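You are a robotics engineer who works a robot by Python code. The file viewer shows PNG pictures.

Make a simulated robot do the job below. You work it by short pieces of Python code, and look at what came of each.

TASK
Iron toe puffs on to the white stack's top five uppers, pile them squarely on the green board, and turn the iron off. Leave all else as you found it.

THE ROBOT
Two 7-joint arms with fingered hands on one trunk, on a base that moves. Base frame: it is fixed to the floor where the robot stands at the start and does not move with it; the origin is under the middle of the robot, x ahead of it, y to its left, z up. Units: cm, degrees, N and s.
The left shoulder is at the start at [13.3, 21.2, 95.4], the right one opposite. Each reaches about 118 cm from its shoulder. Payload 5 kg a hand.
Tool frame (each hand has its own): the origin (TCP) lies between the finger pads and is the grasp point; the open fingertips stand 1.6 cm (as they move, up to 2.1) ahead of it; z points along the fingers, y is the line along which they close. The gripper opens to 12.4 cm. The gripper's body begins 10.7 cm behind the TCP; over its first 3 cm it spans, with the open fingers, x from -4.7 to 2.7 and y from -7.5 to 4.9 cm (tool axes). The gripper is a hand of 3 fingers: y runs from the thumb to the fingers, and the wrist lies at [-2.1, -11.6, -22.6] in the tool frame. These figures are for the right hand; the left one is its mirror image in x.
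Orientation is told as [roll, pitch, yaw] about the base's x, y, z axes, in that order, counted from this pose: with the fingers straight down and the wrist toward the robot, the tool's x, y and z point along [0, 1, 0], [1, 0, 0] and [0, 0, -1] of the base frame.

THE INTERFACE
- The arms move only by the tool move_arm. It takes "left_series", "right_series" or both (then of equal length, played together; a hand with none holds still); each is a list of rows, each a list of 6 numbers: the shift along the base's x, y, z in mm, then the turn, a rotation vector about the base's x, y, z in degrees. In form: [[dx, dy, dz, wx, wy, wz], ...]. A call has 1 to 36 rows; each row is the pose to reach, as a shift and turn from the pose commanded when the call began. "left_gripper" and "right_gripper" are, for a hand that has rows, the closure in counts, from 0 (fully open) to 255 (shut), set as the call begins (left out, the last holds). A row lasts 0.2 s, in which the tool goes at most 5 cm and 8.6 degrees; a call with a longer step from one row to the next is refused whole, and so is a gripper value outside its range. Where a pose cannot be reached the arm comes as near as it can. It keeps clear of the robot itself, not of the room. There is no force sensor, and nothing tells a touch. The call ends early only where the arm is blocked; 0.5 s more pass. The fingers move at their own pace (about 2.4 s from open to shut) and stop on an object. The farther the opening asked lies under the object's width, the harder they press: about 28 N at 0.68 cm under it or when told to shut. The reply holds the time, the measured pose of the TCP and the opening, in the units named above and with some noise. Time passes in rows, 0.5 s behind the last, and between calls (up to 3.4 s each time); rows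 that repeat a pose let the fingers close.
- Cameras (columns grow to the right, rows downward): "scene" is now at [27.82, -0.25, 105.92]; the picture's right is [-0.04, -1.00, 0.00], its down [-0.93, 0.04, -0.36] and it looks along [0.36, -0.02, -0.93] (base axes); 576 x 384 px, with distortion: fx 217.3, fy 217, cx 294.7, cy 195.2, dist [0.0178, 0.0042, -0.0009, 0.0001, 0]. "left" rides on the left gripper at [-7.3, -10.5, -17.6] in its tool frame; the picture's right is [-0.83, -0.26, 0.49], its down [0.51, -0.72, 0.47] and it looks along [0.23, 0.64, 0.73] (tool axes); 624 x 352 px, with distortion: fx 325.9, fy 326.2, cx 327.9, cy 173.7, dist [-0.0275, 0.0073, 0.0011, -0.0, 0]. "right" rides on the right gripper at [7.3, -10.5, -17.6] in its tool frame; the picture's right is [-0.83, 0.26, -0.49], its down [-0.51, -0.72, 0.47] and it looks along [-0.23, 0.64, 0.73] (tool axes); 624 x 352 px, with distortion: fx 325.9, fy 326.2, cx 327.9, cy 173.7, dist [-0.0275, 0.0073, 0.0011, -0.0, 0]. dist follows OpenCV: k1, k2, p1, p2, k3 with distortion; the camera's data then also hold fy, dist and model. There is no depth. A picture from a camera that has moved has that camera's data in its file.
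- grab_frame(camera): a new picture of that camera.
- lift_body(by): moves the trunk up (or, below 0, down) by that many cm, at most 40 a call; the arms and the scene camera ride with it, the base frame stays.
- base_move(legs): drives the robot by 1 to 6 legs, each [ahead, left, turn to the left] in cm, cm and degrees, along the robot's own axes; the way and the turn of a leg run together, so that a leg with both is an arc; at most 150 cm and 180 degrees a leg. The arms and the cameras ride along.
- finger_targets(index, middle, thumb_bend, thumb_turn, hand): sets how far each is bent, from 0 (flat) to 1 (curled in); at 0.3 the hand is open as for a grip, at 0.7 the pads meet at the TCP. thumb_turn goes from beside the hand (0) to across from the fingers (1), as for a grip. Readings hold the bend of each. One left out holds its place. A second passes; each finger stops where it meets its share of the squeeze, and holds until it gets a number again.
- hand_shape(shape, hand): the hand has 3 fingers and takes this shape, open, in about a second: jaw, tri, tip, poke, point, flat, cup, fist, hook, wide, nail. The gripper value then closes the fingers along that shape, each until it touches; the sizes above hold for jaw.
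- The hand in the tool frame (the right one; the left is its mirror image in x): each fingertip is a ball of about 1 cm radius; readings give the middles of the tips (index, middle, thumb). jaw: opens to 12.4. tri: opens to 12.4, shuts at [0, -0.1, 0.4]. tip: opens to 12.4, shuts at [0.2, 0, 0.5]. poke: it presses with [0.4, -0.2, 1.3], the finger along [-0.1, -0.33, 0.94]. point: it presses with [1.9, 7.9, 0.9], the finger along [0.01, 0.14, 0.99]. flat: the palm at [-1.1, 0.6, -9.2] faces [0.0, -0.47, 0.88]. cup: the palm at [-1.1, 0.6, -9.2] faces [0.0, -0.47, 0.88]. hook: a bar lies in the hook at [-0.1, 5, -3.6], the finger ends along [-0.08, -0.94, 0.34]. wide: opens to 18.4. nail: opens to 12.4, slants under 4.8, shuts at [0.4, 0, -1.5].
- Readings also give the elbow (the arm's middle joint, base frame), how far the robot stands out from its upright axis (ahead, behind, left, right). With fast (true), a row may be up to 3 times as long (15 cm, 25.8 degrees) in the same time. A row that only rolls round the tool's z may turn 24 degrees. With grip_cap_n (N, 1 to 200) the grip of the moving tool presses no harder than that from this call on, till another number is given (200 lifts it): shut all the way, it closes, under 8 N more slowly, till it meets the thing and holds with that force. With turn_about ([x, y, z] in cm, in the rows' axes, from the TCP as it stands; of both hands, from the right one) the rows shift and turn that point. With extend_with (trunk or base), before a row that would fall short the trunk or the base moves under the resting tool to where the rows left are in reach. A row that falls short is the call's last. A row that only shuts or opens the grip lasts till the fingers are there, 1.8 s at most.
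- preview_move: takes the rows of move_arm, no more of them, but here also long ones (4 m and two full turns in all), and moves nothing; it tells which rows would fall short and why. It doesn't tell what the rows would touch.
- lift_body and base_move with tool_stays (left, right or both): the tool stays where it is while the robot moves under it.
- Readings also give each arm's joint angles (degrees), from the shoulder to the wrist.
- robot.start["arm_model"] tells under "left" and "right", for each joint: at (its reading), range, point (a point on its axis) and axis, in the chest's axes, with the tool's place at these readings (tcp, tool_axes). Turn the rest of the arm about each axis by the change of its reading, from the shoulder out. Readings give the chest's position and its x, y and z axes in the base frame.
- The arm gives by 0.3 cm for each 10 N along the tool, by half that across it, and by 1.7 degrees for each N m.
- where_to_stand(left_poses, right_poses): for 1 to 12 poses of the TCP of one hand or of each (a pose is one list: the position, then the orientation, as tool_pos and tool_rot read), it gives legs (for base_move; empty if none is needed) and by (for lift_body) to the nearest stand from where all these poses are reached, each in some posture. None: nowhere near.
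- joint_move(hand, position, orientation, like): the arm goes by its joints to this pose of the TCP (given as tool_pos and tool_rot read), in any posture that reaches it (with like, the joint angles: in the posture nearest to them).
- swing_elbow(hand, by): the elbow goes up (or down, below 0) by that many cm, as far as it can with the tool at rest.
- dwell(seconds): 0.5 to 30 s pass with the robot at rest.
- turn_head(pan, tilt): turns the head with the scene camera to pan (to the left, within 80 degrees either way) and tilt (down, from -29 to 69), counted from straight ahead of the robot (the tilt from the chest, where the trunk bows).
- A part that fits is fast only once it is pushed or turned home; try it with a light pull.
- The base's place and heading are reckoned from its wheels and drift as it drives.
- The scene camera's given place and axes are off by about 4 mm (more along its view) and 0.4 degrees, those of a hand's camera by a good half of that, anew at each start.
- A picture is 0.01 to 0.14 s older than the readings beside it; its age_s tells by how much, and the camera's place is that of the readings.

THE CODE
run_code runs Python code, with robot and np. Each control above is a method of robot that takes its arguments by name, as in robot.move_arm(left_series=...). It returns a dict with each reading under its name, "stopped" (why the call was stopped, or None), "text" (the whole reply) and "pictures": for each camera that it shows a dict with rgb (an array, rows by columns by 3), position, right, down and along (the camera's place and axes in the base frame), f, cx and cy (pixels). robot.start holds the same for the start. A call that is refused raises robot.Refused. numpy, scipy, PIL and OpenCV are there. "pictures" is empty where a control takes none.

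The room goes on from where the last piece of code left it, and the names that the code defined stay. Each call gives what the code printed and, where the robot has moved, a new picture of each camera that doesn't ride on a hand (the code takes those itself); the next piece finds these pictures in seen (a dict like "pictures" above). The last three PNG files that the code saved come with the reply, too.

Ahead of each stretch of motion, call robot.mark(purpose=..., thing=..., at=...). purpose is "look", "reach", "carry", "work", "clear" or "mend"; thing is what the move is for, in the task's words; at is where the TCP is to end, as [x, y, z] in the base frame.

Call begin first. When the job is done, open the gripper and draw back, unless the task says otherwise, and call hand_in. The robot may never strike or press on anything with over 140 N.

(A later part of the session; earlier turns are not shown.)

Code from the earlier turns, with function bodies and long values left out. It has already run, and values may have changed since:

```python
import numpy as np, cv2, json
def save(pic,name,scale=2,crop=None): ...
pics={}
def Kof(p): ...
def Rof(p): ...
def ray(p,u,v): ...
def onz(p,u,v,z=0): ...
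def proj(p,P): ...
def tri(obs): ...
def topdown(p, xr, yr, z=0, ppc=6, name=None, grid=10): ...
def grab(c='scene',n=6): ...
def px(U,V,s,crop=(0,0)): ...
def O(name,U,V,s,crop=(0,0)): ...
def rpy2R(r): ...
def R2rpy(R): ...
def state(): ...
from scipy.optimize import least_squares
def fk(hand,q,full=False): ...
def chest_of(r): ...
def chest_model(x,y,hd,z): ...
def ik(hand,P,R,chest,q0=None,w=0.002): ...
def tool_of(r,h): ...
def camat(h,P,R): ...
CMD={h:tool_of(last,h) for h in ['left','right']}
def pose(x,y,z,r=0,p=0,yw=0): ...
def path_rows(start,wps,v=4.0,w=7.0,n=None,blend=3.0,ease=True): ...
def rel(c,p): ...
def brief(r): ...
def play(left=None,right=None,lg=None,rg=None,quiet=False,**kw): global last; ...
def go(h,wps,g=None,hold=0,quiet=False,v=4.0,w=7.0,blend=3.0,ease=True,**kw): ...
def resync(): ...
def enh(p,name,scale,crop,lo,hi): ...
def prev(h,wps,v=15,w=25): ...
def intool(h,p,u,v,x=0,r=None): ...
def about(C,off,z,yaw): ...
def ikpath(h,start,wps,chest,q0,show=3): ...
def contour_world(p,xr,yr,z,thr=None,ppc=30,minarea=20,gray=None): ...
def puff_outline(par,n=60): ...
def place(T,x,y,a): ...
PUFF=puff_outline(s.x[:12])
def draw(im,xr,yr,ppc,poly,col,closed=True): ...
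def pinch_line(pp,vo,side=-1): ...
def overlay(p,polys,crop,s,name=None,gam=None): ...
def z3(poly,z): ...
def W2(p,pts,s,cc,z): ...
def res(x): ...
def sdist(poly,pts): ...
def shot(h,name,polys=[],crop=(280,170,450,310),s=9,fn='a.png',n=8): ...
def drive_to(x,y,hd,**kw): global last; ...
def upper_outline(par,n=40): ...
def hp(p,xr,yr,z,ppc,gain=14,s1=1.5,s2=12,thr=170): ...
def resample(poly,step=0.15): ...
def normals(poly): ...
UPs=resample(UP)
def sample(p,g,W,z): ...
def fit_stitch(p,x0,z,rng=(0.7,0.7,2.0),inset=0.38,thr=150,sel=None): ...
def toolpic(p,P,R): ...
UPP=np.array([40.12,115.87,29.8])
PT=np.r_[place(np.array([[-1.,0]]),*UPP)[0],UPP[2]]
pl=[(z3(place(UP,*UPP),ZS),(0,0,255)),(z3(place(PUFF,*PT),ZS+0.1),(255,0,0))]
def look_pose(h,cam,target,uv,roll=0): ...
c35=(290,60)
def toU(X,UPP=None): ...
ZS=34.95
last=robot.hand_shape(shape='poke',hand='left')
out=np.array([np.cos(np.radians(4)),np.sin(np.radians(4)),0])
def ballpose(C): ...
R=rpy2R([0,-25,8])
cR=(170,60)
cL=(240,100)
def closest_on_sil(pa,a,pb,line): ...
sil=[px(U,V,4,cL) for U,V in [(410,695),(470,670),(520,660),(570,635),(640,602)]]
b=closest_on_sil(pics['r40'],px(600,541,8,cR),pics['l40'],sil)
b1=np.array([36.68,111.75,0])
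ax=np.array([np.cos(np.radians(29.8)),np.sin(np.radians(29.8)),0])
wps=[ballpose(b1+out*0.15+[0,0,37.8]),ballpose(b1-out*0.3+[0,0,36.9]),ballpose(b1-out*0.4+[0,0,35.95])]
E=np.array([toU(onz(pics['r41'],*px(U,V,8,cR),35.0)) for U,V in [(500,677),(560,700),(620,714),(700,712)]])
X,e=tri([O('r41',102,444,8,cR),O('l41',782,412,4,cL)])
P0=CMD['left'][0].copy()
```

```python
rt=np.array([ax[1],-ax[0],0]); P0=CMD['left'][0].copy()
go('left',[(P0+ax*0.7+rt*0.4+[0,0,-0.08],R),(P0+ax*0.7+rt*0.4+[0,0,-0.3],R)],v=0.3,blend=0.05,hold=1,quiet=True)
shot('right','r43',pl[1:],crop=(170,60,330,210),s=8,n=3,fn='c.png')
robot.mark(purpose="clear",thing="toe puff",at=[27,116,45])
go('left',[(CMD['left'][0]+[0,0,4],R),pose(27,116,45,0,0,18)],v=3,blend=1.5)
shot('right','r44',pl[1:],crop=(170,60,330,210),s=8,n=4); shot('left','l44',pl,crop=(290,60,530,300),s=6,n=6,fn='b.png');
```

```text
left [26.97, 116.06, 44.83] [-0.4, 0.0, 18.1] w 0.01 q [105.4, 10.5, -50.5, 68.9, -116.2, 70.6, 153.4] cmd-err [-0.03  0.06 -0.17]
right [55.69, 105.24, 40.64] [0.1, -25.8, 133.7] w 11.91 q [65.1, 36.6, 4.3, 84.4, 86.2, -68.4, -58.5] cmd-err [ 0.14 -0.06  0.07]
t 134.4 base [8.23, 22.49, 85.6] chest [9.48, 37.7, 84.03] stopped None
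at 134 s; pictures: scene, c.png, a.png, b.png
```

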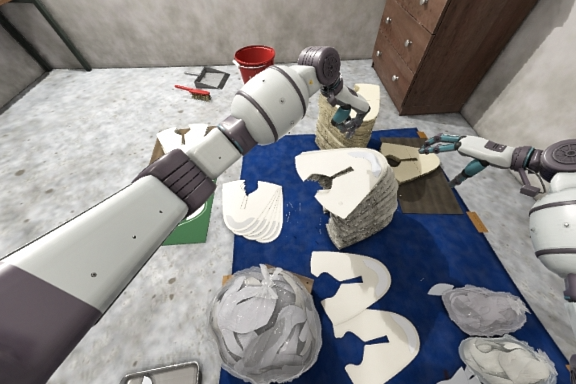

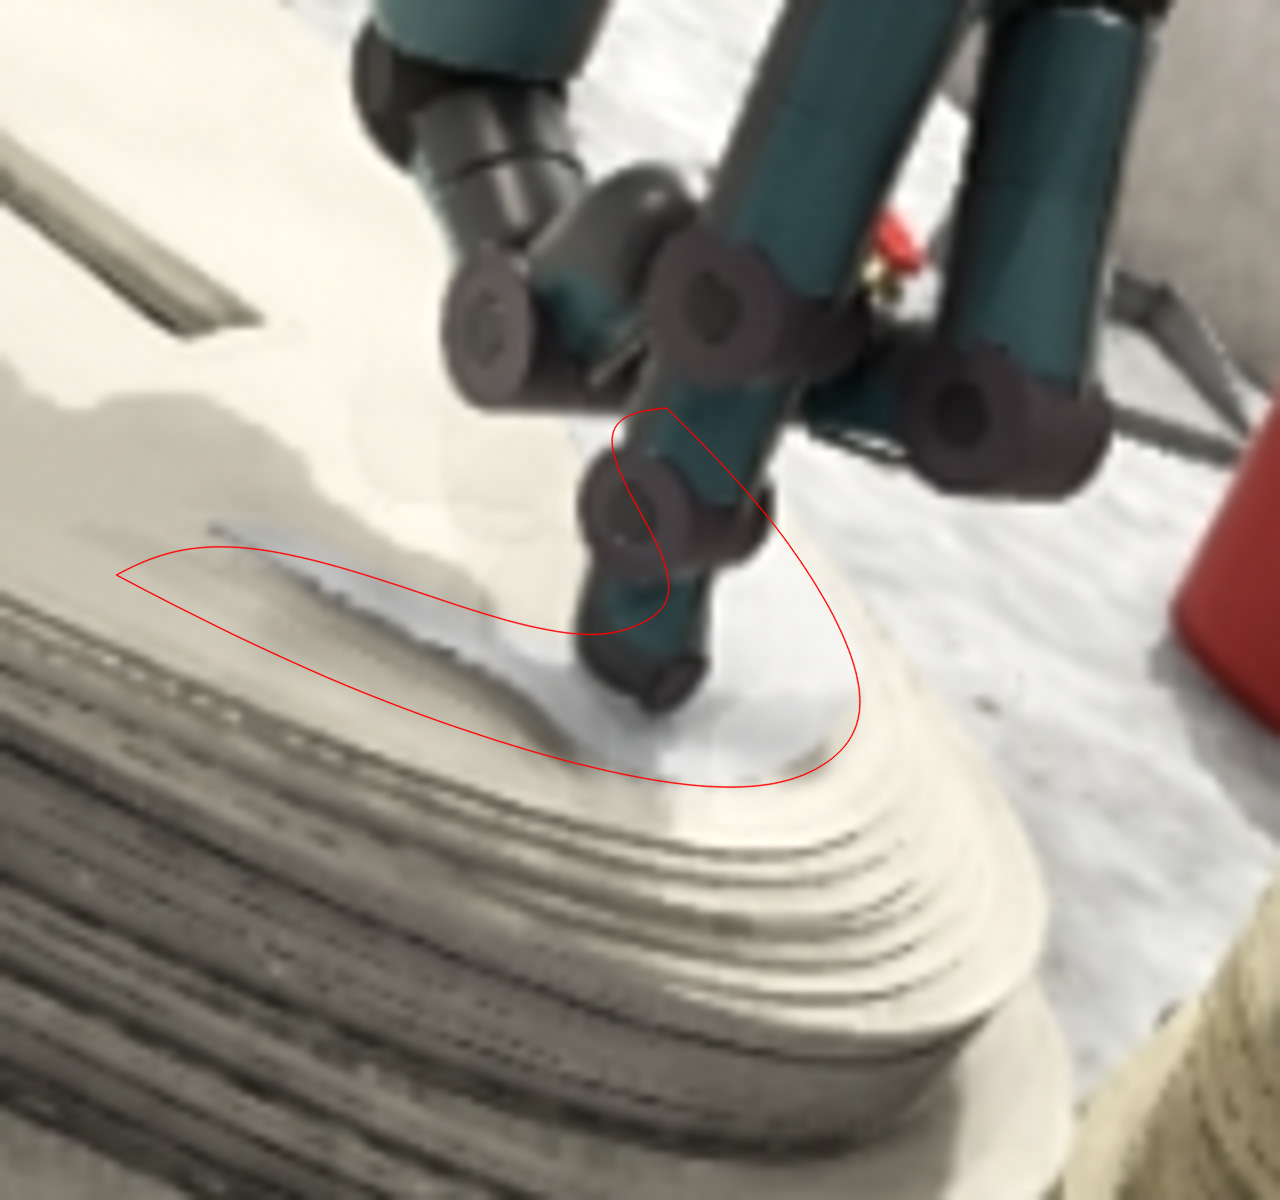

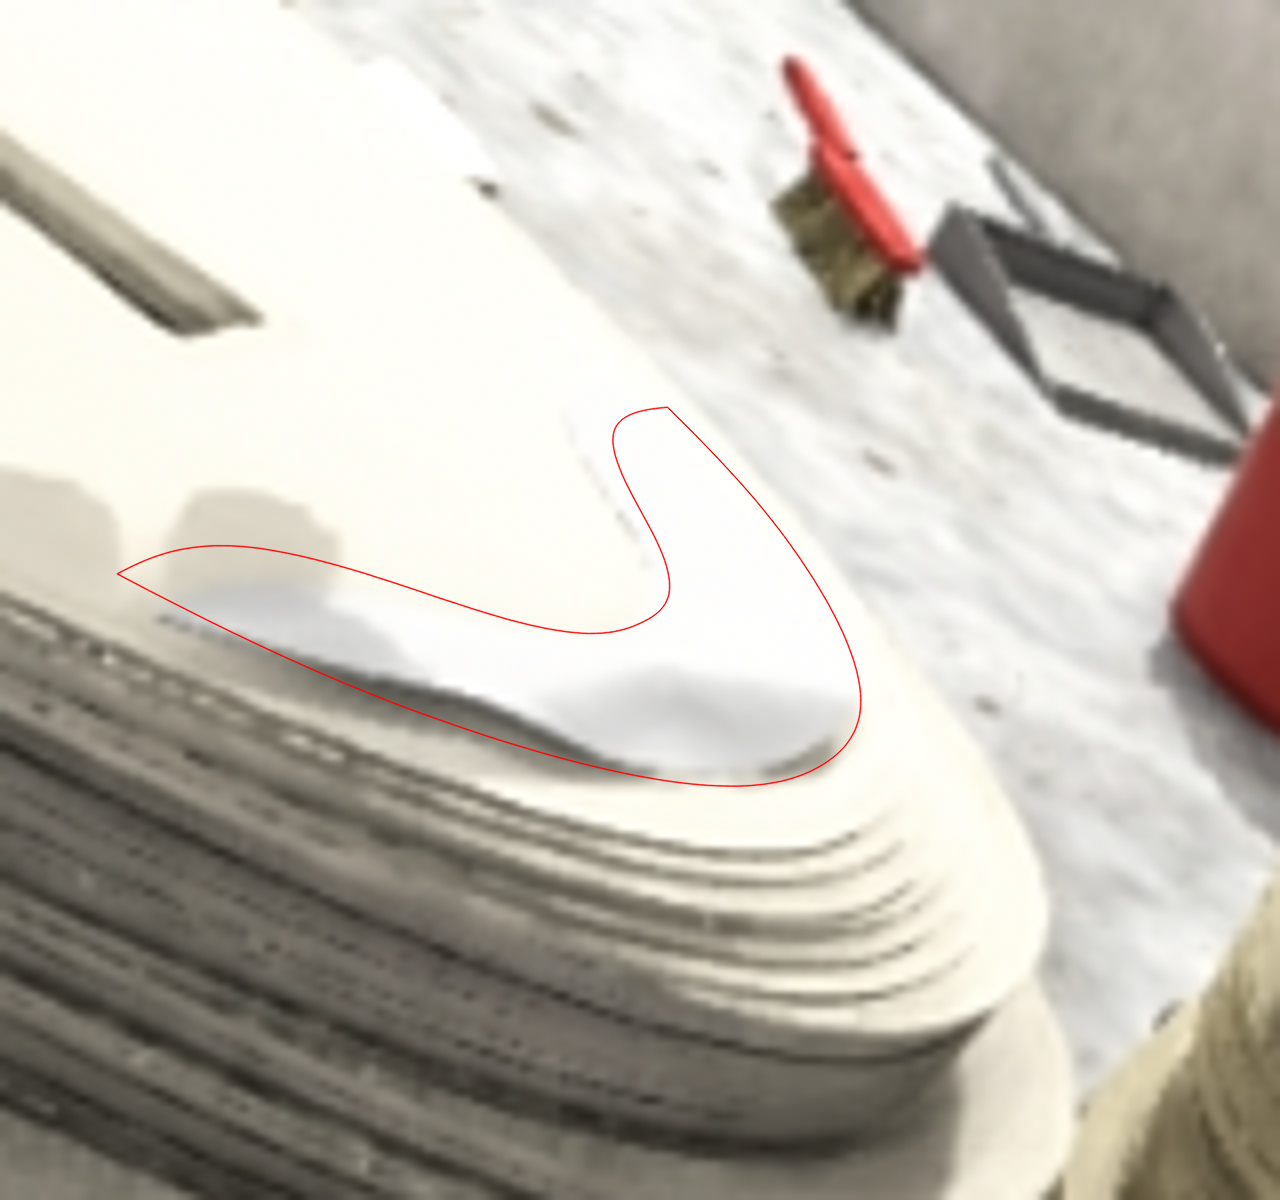

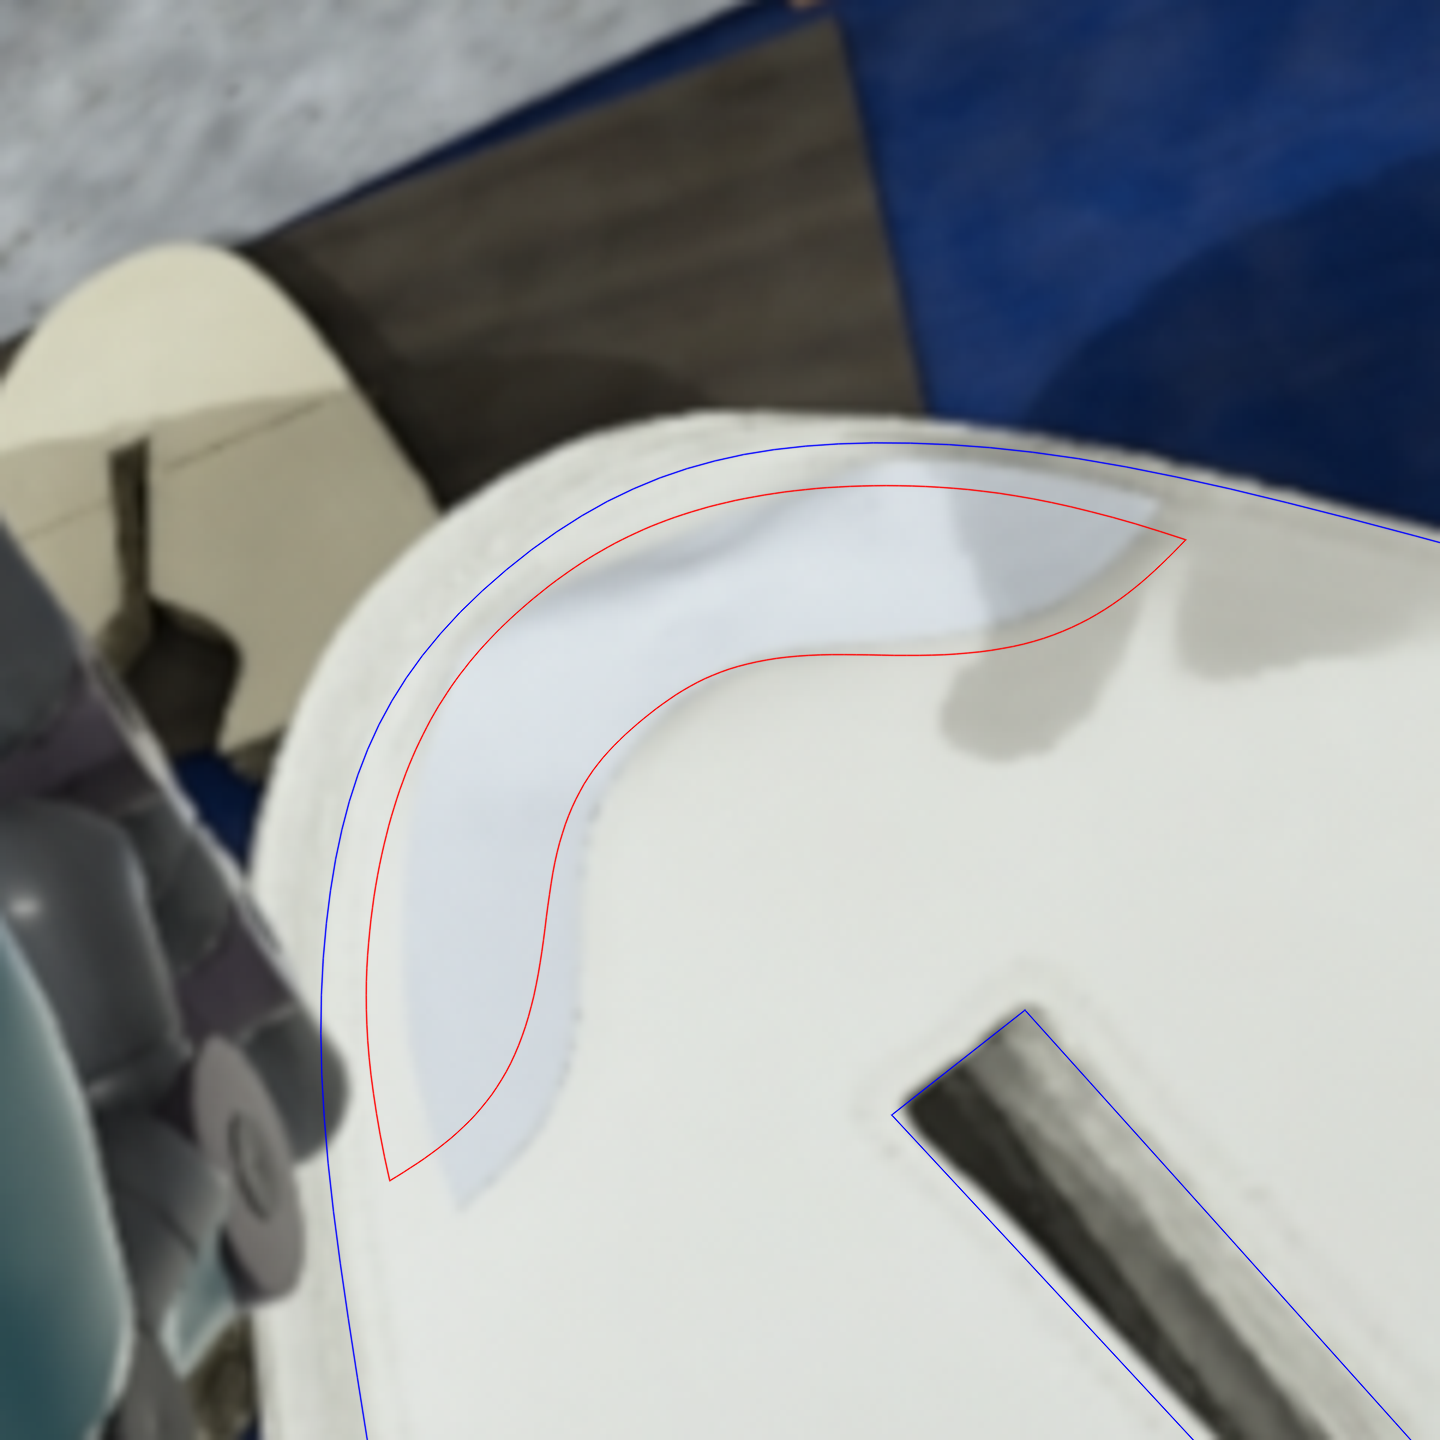

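```python
def fit_pts(T,x0,pts,tips=None,tipidx=None):
    def res(x):
        r=sdist(place(T,*x),pts)
        if tips is not None: r=np.r_[r,(place(np.array(tipidx),*x)-tips).ravel()*1.5]
        return r
    s=least_squares(res,np.array(x0,float),x_scale=[1,1,6]); return s.x,np.std(s.fun)
p=pics['l44']; c35=(290,60)
pts_=W2(p,[(405,900),(412,1050),(580,900),(578,1030),(540,1140),(620,765),(900,640),(1050,605)],6,c35,35.03)
tips_=W2(p,[(1160,497),(458,1215)],6,c35,35.03)
PC,e=fit_pts(PUFF,PT,pts_,tips_,[[-7.17,-7.77],[-7.17,7.77]]); print(PC,e,toU(PC[:2]),PC[2]-UPP[2])
def pad_drag(pt,delta,yaw,z=None,h='left',lift=2.5,pre=[]):
    global R
    z=ZS+1.05 if z is None else z; R=rpy2R([0,-25,yaw]); a=np.r_[pt,z]; b=np.r_[pt+delta,z]
    r1=path_rows(CMD[h],pre+[ballpose(a+[0,0,lift]),ballpose(a+[0,0,0.6])],v=3,blend=0.8)
    r2=path_rows(r1[-1],[ballpose(a)],v=0.4)+path_rows(ballpose(a),[ballpose(b)],v=0.3)
    r3=path_rows(r2[-1],[ballpose(b+[0,0,lift])],v=1.5)
    play(**{h:r1+r2+[r2[-1]]+r3},quiet=True)
A=np.array([[-5.2,5.6]]); a0=place(A,*PC)[0]; a1=place(A,*PT)[0]; print(a0,a1)
robot.mark(purpose="mend",thing="toe puff (square it)",at=[float(a1[0]),float(a1[1]),36.4])
R=rpy2R([0,-25,10]); print(prev('left',[ballpose(np.r_[a0,38]),ballpose(np.r_[a1,36])],v=3,w=8))
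pad_drag(a0,a1-a0,10); brief(last)
shot('right','r45',pl[1:],crop=(170,60,330,210),s=8,n=4); shot('left','l45',pl[1:],crop=(290,110,560,352),s=5,n=4,fn='b.png');
```

```text
[ 38.81 115.64  37.29] 0.06889172400323106 [-1.25  0.45] 7.489222579584503
[ 31.28 116.95] [ 31.96 117.65]
5 rows: every row is in reach
left [31.72, 118.09, 38.83] [0.1, -24.8, 9.9] w 0.01 q [96.8, 5.8, -40.0, 57.0, -96.9, 56.0, 119.3] cmd-err [-0.01 -0.02 -0.03]
right [55.68, 105.24, 40.64] [0.1, -25.8, 133.7] w 11.91 q [65.1, 36.5, 4.3, 84.4, 86.2, -68.4, -58.5] cmd-err [ 0.13 -0.06  0.07]
t 138.8 base [8.23, 22.49, 85.6] chest [9.48, 37.7, 84.03] stopped None
at 139 s; pictures: scene, a.png, b.png
```

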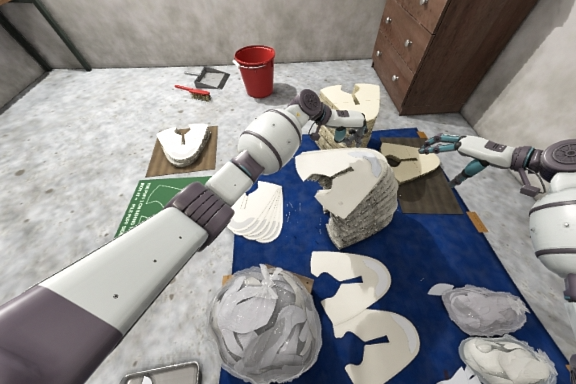

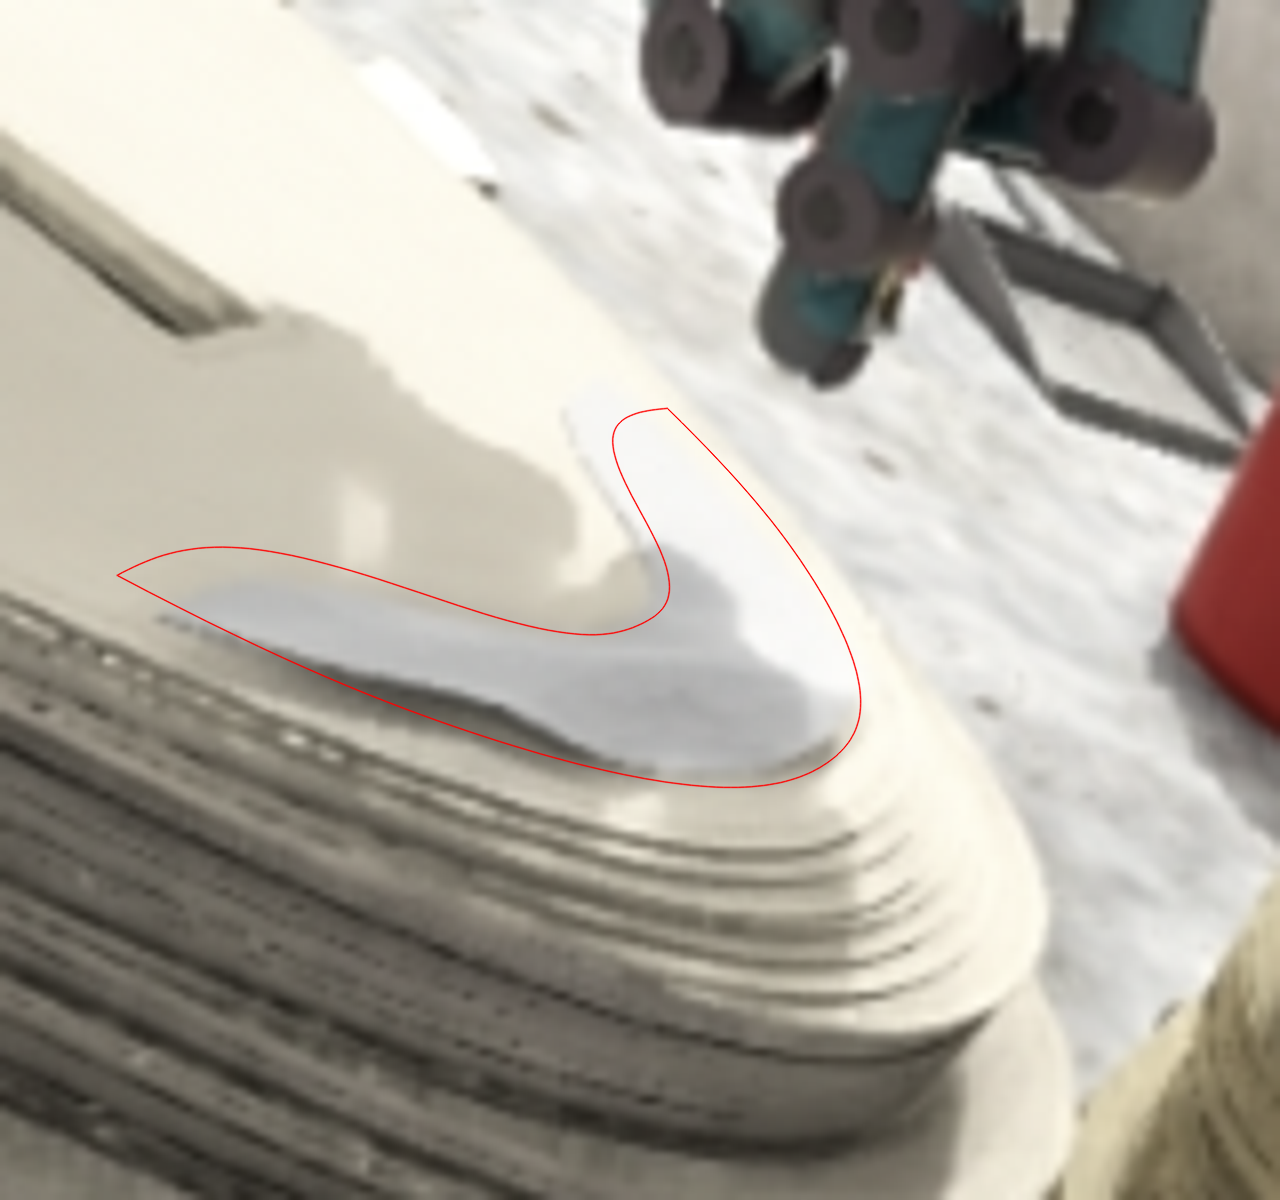

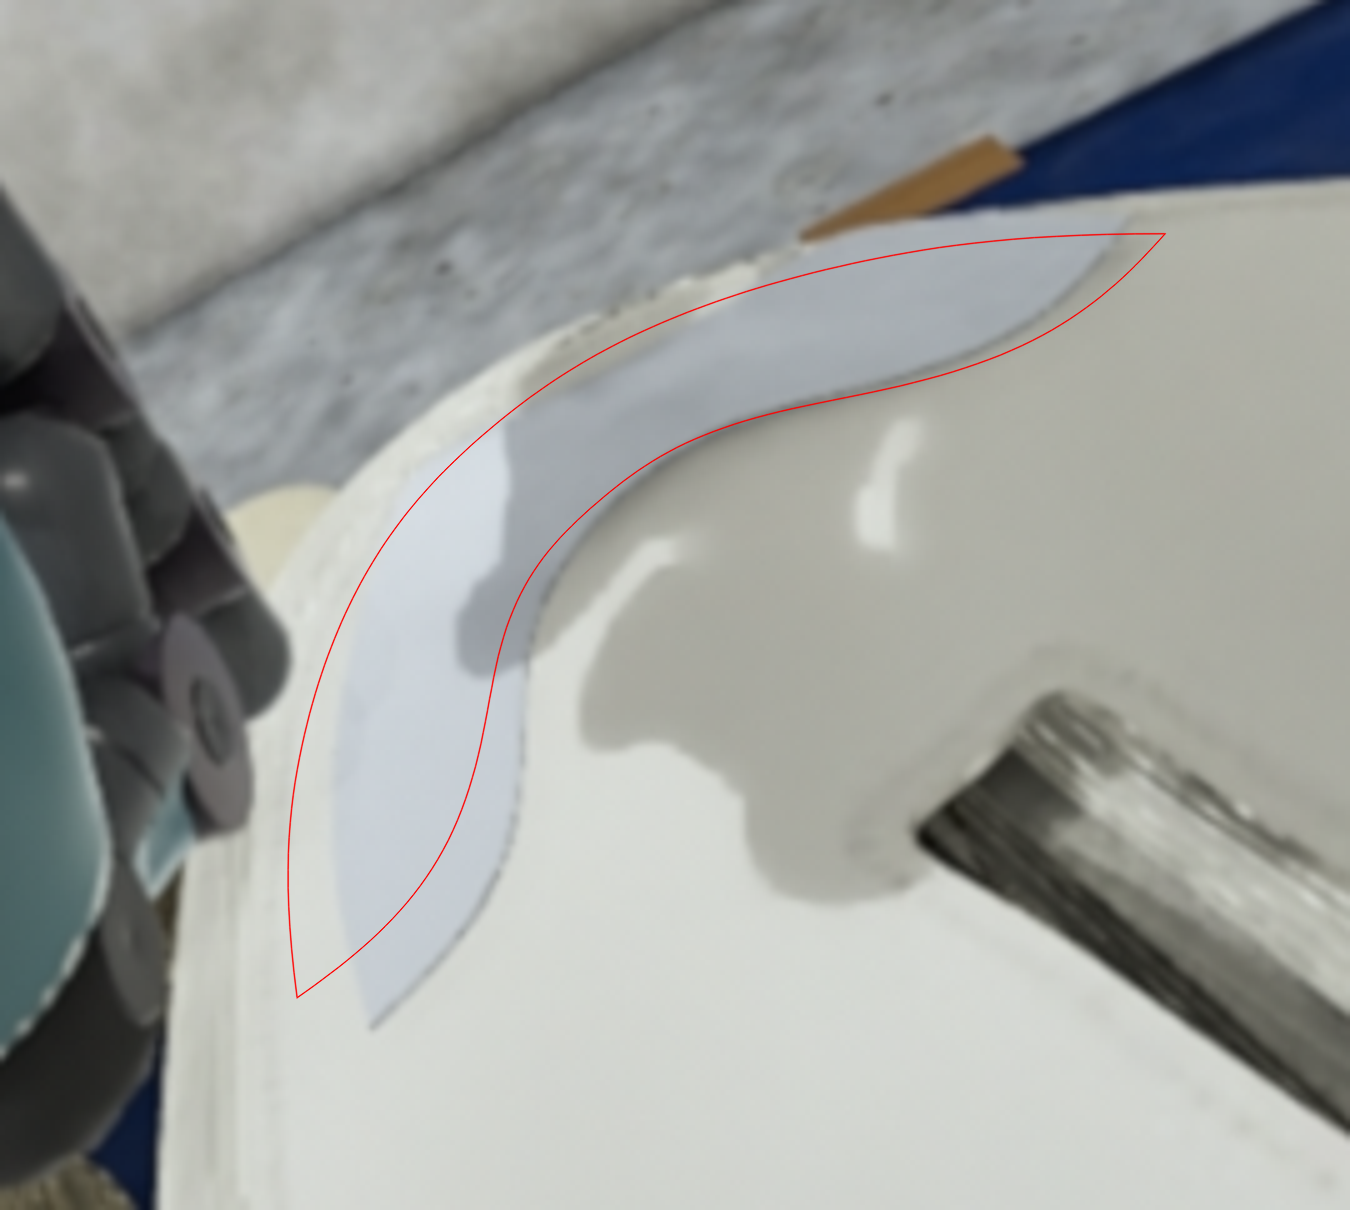

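```python
pad_drag(a0,a1-a0,10,z=35.68); brief(last)
shot('right','r46',pl[1:],crop=(170,60,330,210),s=8,n=4); shot('left','l46',pl[1:],crop=(290,110,560,352),s=5,n=4,fn='b.png');
```

```text
left [31.69, 118.19, 38.33] [0.1, -24.8, 9.9] w 0.01 q [96.8, 5.7, -40.3, 56.5, -96.5, 55.7, 118.8] cmd-err [-0.04  0.08 -0.21]
right [55.69, 105.24, 40.64] [0.1, -25.8, 133.7] w 11.91 q [65.1, 36.5, 4.3, 84.4, 86.2, -68.4, -58.5] cmd-err [ 0.14 -0.06  0.07]
t 142.4 base [8.23, 22.49, 85.6] chest [9.49, 37.7, 84.03] stopped None
at 142 s; pictures: scene, a.png, b.png
```

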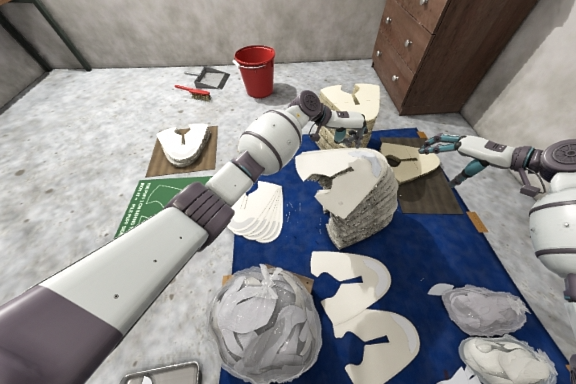

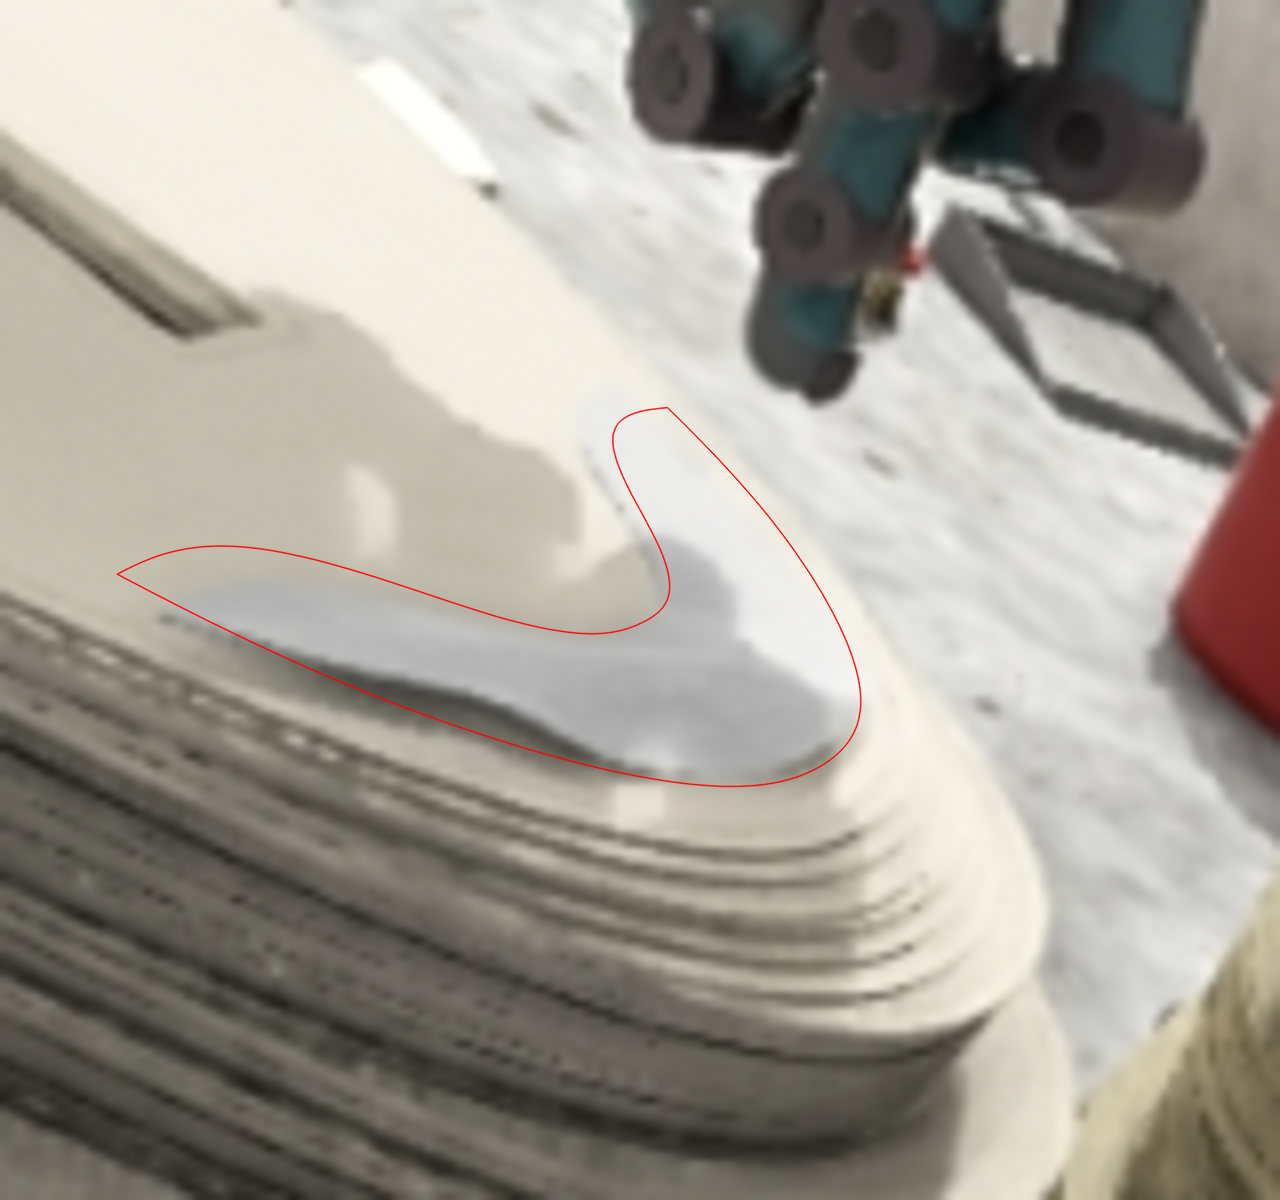

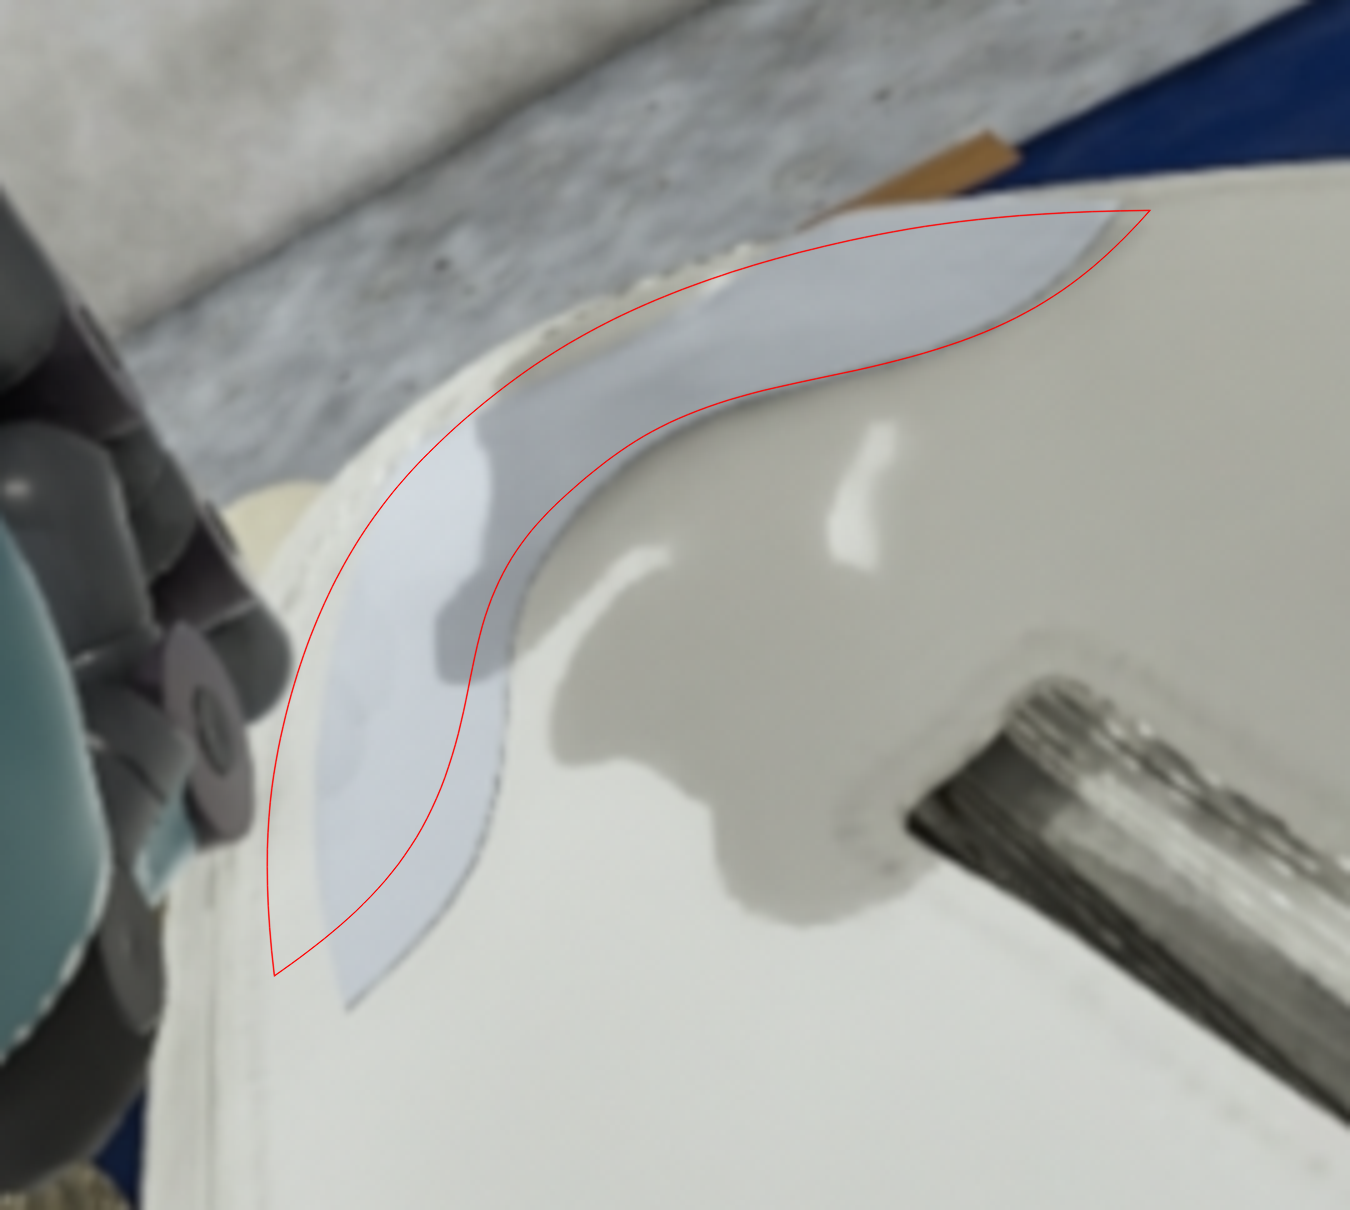

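```python
p=pics['l46']; c46=(290,110)
pts_=W2(p,[(317,780),(325,900),(508,700),(500,800),(440,920),(520,610)],5,c46,35.03)
tips_=W2(p,[(1122,203),(346,1012)],5,c46,35.03)
PC,e=fit_pts(PUFF,PT,pts_,tips_,[[-7.17,-7.77],[-7.17,7.77]]); print(PC,e,toU(PC[:2]),PC[2]-UPP[2])
def nail_push(pt,dirn,dist,yaw,z,back=0.6,h='left',lift=2.0):
    """nail tip starts 'back' before pt and ends dist beyond it"""
    global R
    R=rpy2R([0,-25,yaw]); f=np.array([np.cos(np.radians(yaw)),np.sin(np.radians(yaw))]); dirn=np.array(dirn)/np.linalg.norm(dirn)
    a=np.r_[pt-dirn*back-f*0.5,z]; b=np.r_[pt+dirn*dist-f*0.5,z]
    r1=path_rows(CMD[h],[ballpose(a+[0,0,lift]),ballpose(a+[0,0,0.5])],v=3,blend=0.8)
    r2=path_rows(r1[-1],[ballpose(a)],v=0.4)+path_rows(ballpose(a),[ballpose(b)],v=0.35)
    r3=path_rows(r2[-1],[ballpose(b+np.r_[-dirn*0.4,0.3]),ballpose(b+np.r_[-dirn*0.6,lift])],v=1.2,blend=0.1)
    play(**{h:r1+r2+[r2[-1]]+r3},quiet=True)
A=np.array([[-7.1,5.9]]); a0=place(A,*PC)[0]; a1=place(A,*PT)[0]; print(a0,a1,toU(a0),toU(a1))
nail_push(a0,a1-a0,np.linalg.norm(a1-a0),22,35.95); brief(last)
shot('right','r47',pl[1:],crop=(170,60,330,210),s=8,n=4); shot('left','l47',pl[1:],crop=(290,110,560,352),s=5,n=4,fn='b.png');
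```

```text
[ 38.66 115.57  36.49] 0.1396428474308344 [-1.42  0.47] 6.689135927900491
[ 29.44 116.09] [ 30.16 116.96] [-9.15  5.5 ] [-8.1  5.9]
left [29.0, 116.68, 38.13] [0.1, -24.8, 22.1] w 0.01 q [90.3, 11.2, -40.7, 71.2, -109.5, 47.5, 138.2] cmd-err [ 0.01 -0.03 -0.18]
right [55.69, 105.24, 40.64] [0.2, -25.8, 133.7] w 11.91 q [65.1, 36.6, 4.3, 84.4, 86.2, -68.4, -58.4] cmd-err [ 0.14 -0.06  0.07]
t 146.5 base [8.23, 22.49, 85.6] chest [9.48, 37.79, 83.79] stopped None
at 147 s; pictures: scene, a.png, b.png
```

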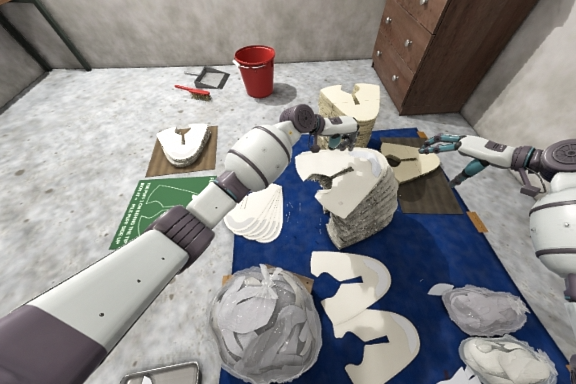

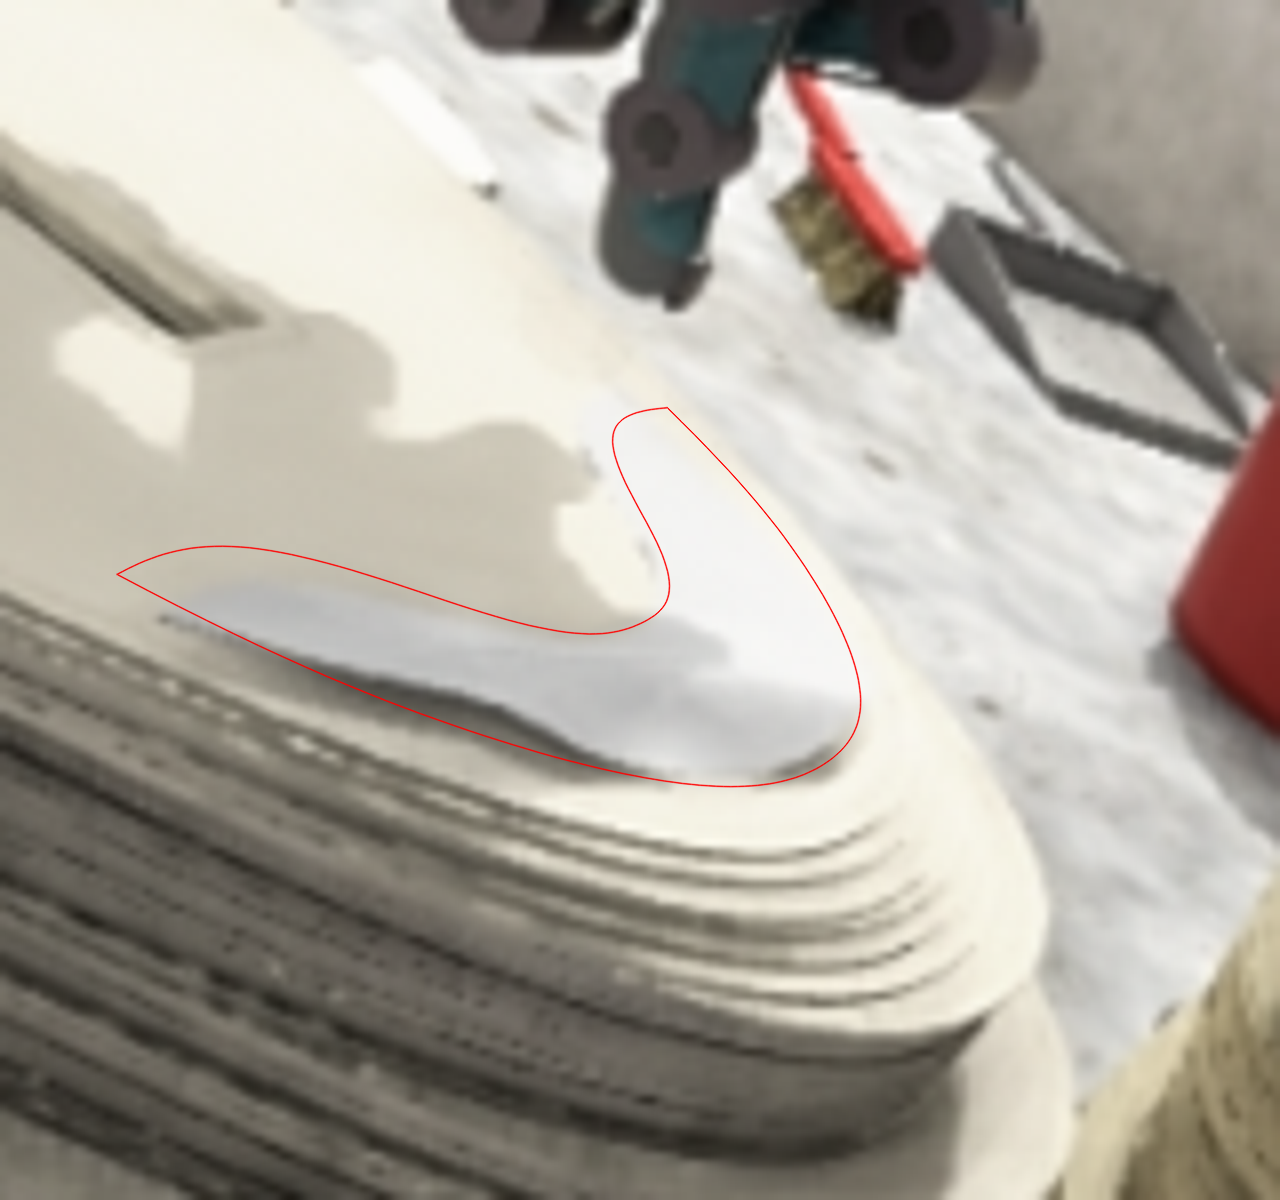

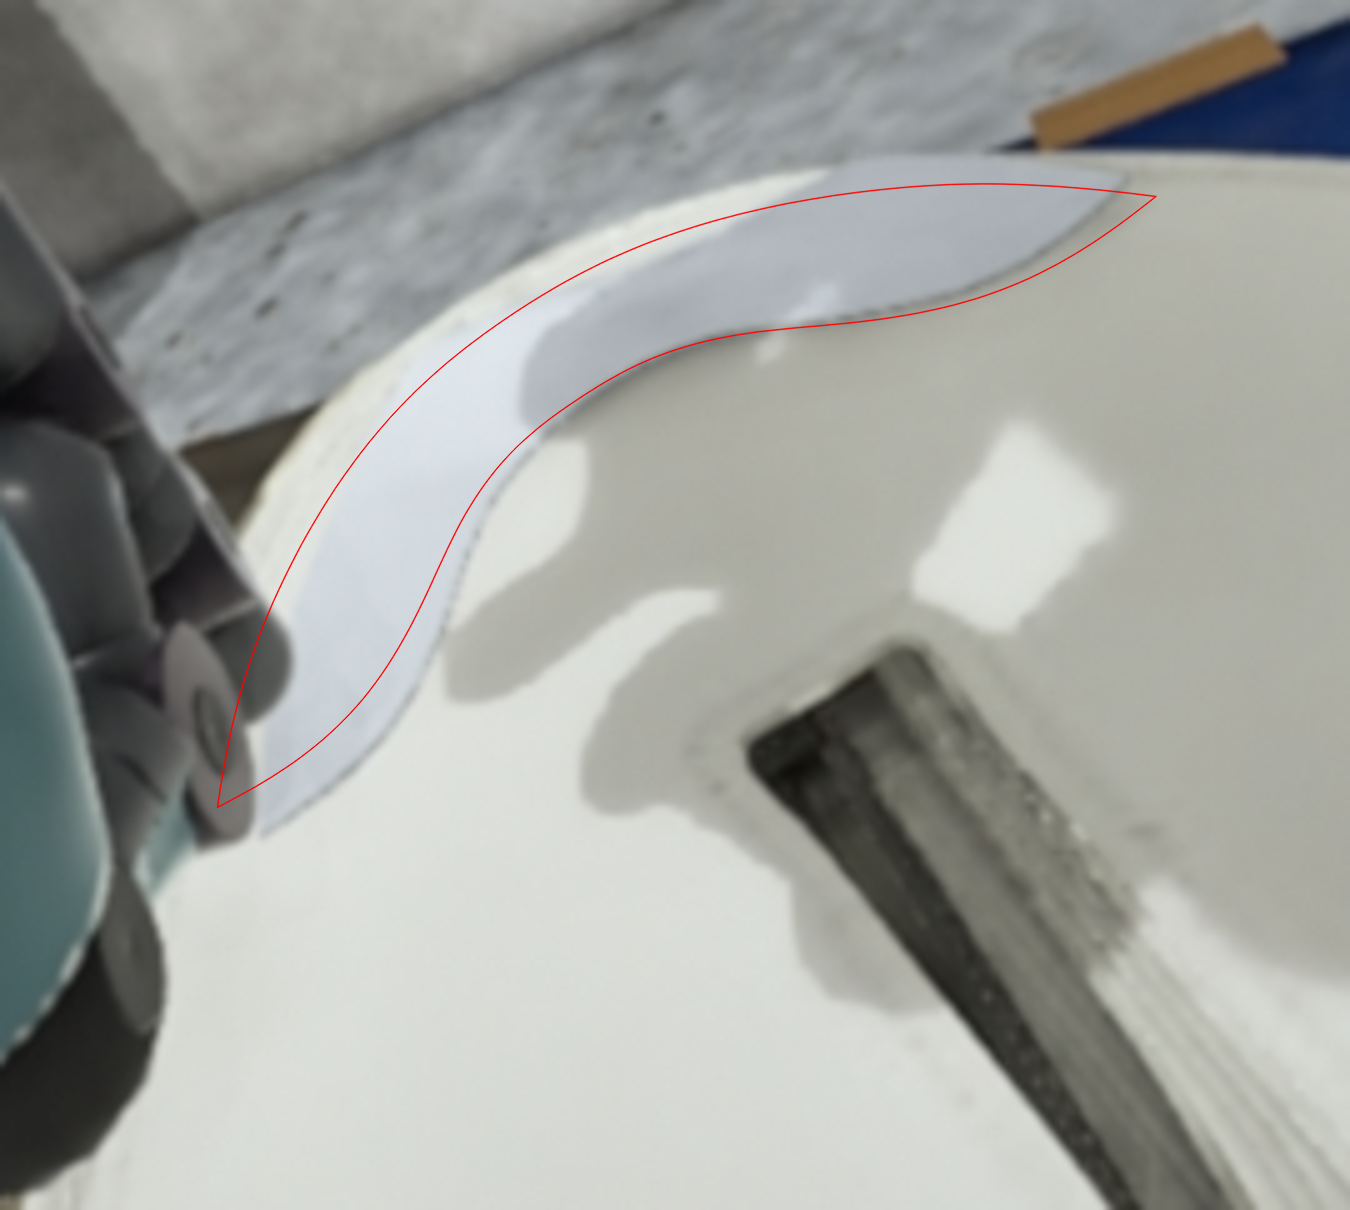

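```python
print(tri([O('l47',260,837,5,c46),O('l44',458,1215,6,c35),O('l46',346,1012,5,c46)]))
for nm,a in [('l47',(260,837,5,c46)),('l44',(458,1215,6,c35))]:
    X,e=tri([O(nm,*a),O('r47',620,395,8,cR)]); print(nm,X,toU(X),e)
for nm,a in [('l47',(1135,178,5,c46)),('l44',(1160,497,6,c35))]:
    X,e=tri([O(nm,*a),O('r47',158,618,8,cR)]); print(nm,X,toU(X),e)
enh(pics['r47'],'a.png',14,(225,90,295,165),225,255)
for nm in ['l32','l35','l44']:
    for z in (34.4,34.6,34.8,35.0): 
        sel=(UPs[:,0]>-14); x,sc,_=fit_stitch(pics[nm],UPP,z,rng=(0.5,0.5,1.0),sel=sel); print(nm,z,x,round(sc))
```

```text
(array([ 28.39, 117.44,  35.14]), [array([0.7, 0.7]), array([-0.4,  0.5]), array([-0.3, -1.5])])
l47 [ 28.73 117.84  34.87] [-8.9   7.37 34.87] [array([-0.6, -0.3]), array([-0.3,  0.1])]
l44 [ 28.66 117.72  34.82] [-9.02  7.3  34.82] [array([-1.9, -1. ]), array([-1.4, -0. ])]
l47 [ 37.61 105.29  35.01] [-7.43 -7.93 35.01] [array([-0.7, -0.1]), array([-0.5,  0. ])]
l44 [ 37.75 105.23  35.12] [-7.35 -8.05 35.12] [array([-0.1, -0. ]), array([-0.1, -0. ])]
l32 34.4 [ 40.57 116.01  29.65] -512
l32 34.6 [ 40.41 115.94  29.65] -502
l32 34.8 [ 40.29 115.84  29.45] -470
l32 35.0 [ 40.03 115.59  29.35] -501
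l35 34.4 [ 40.65 116.01  30.35] -332
l35 34.6 [ 40.59 115.91  29.8 ] -410
l35 34.8 [ 40.45 115.84  29.8 ] -429
l35 35.0 [ 40.28 115.7   29.6 ] -399
l44 34.4 [ 40.55 115.97  29.8 ] -431
l44 34.6 [ 40.46 115.88  30.  ] -457
l44 34.8 [ 40.27 115.8   29.95] -463
l44 35.0 [ 39.96 115.82  30.65] -470
at 147 s; pictures: a.png
```

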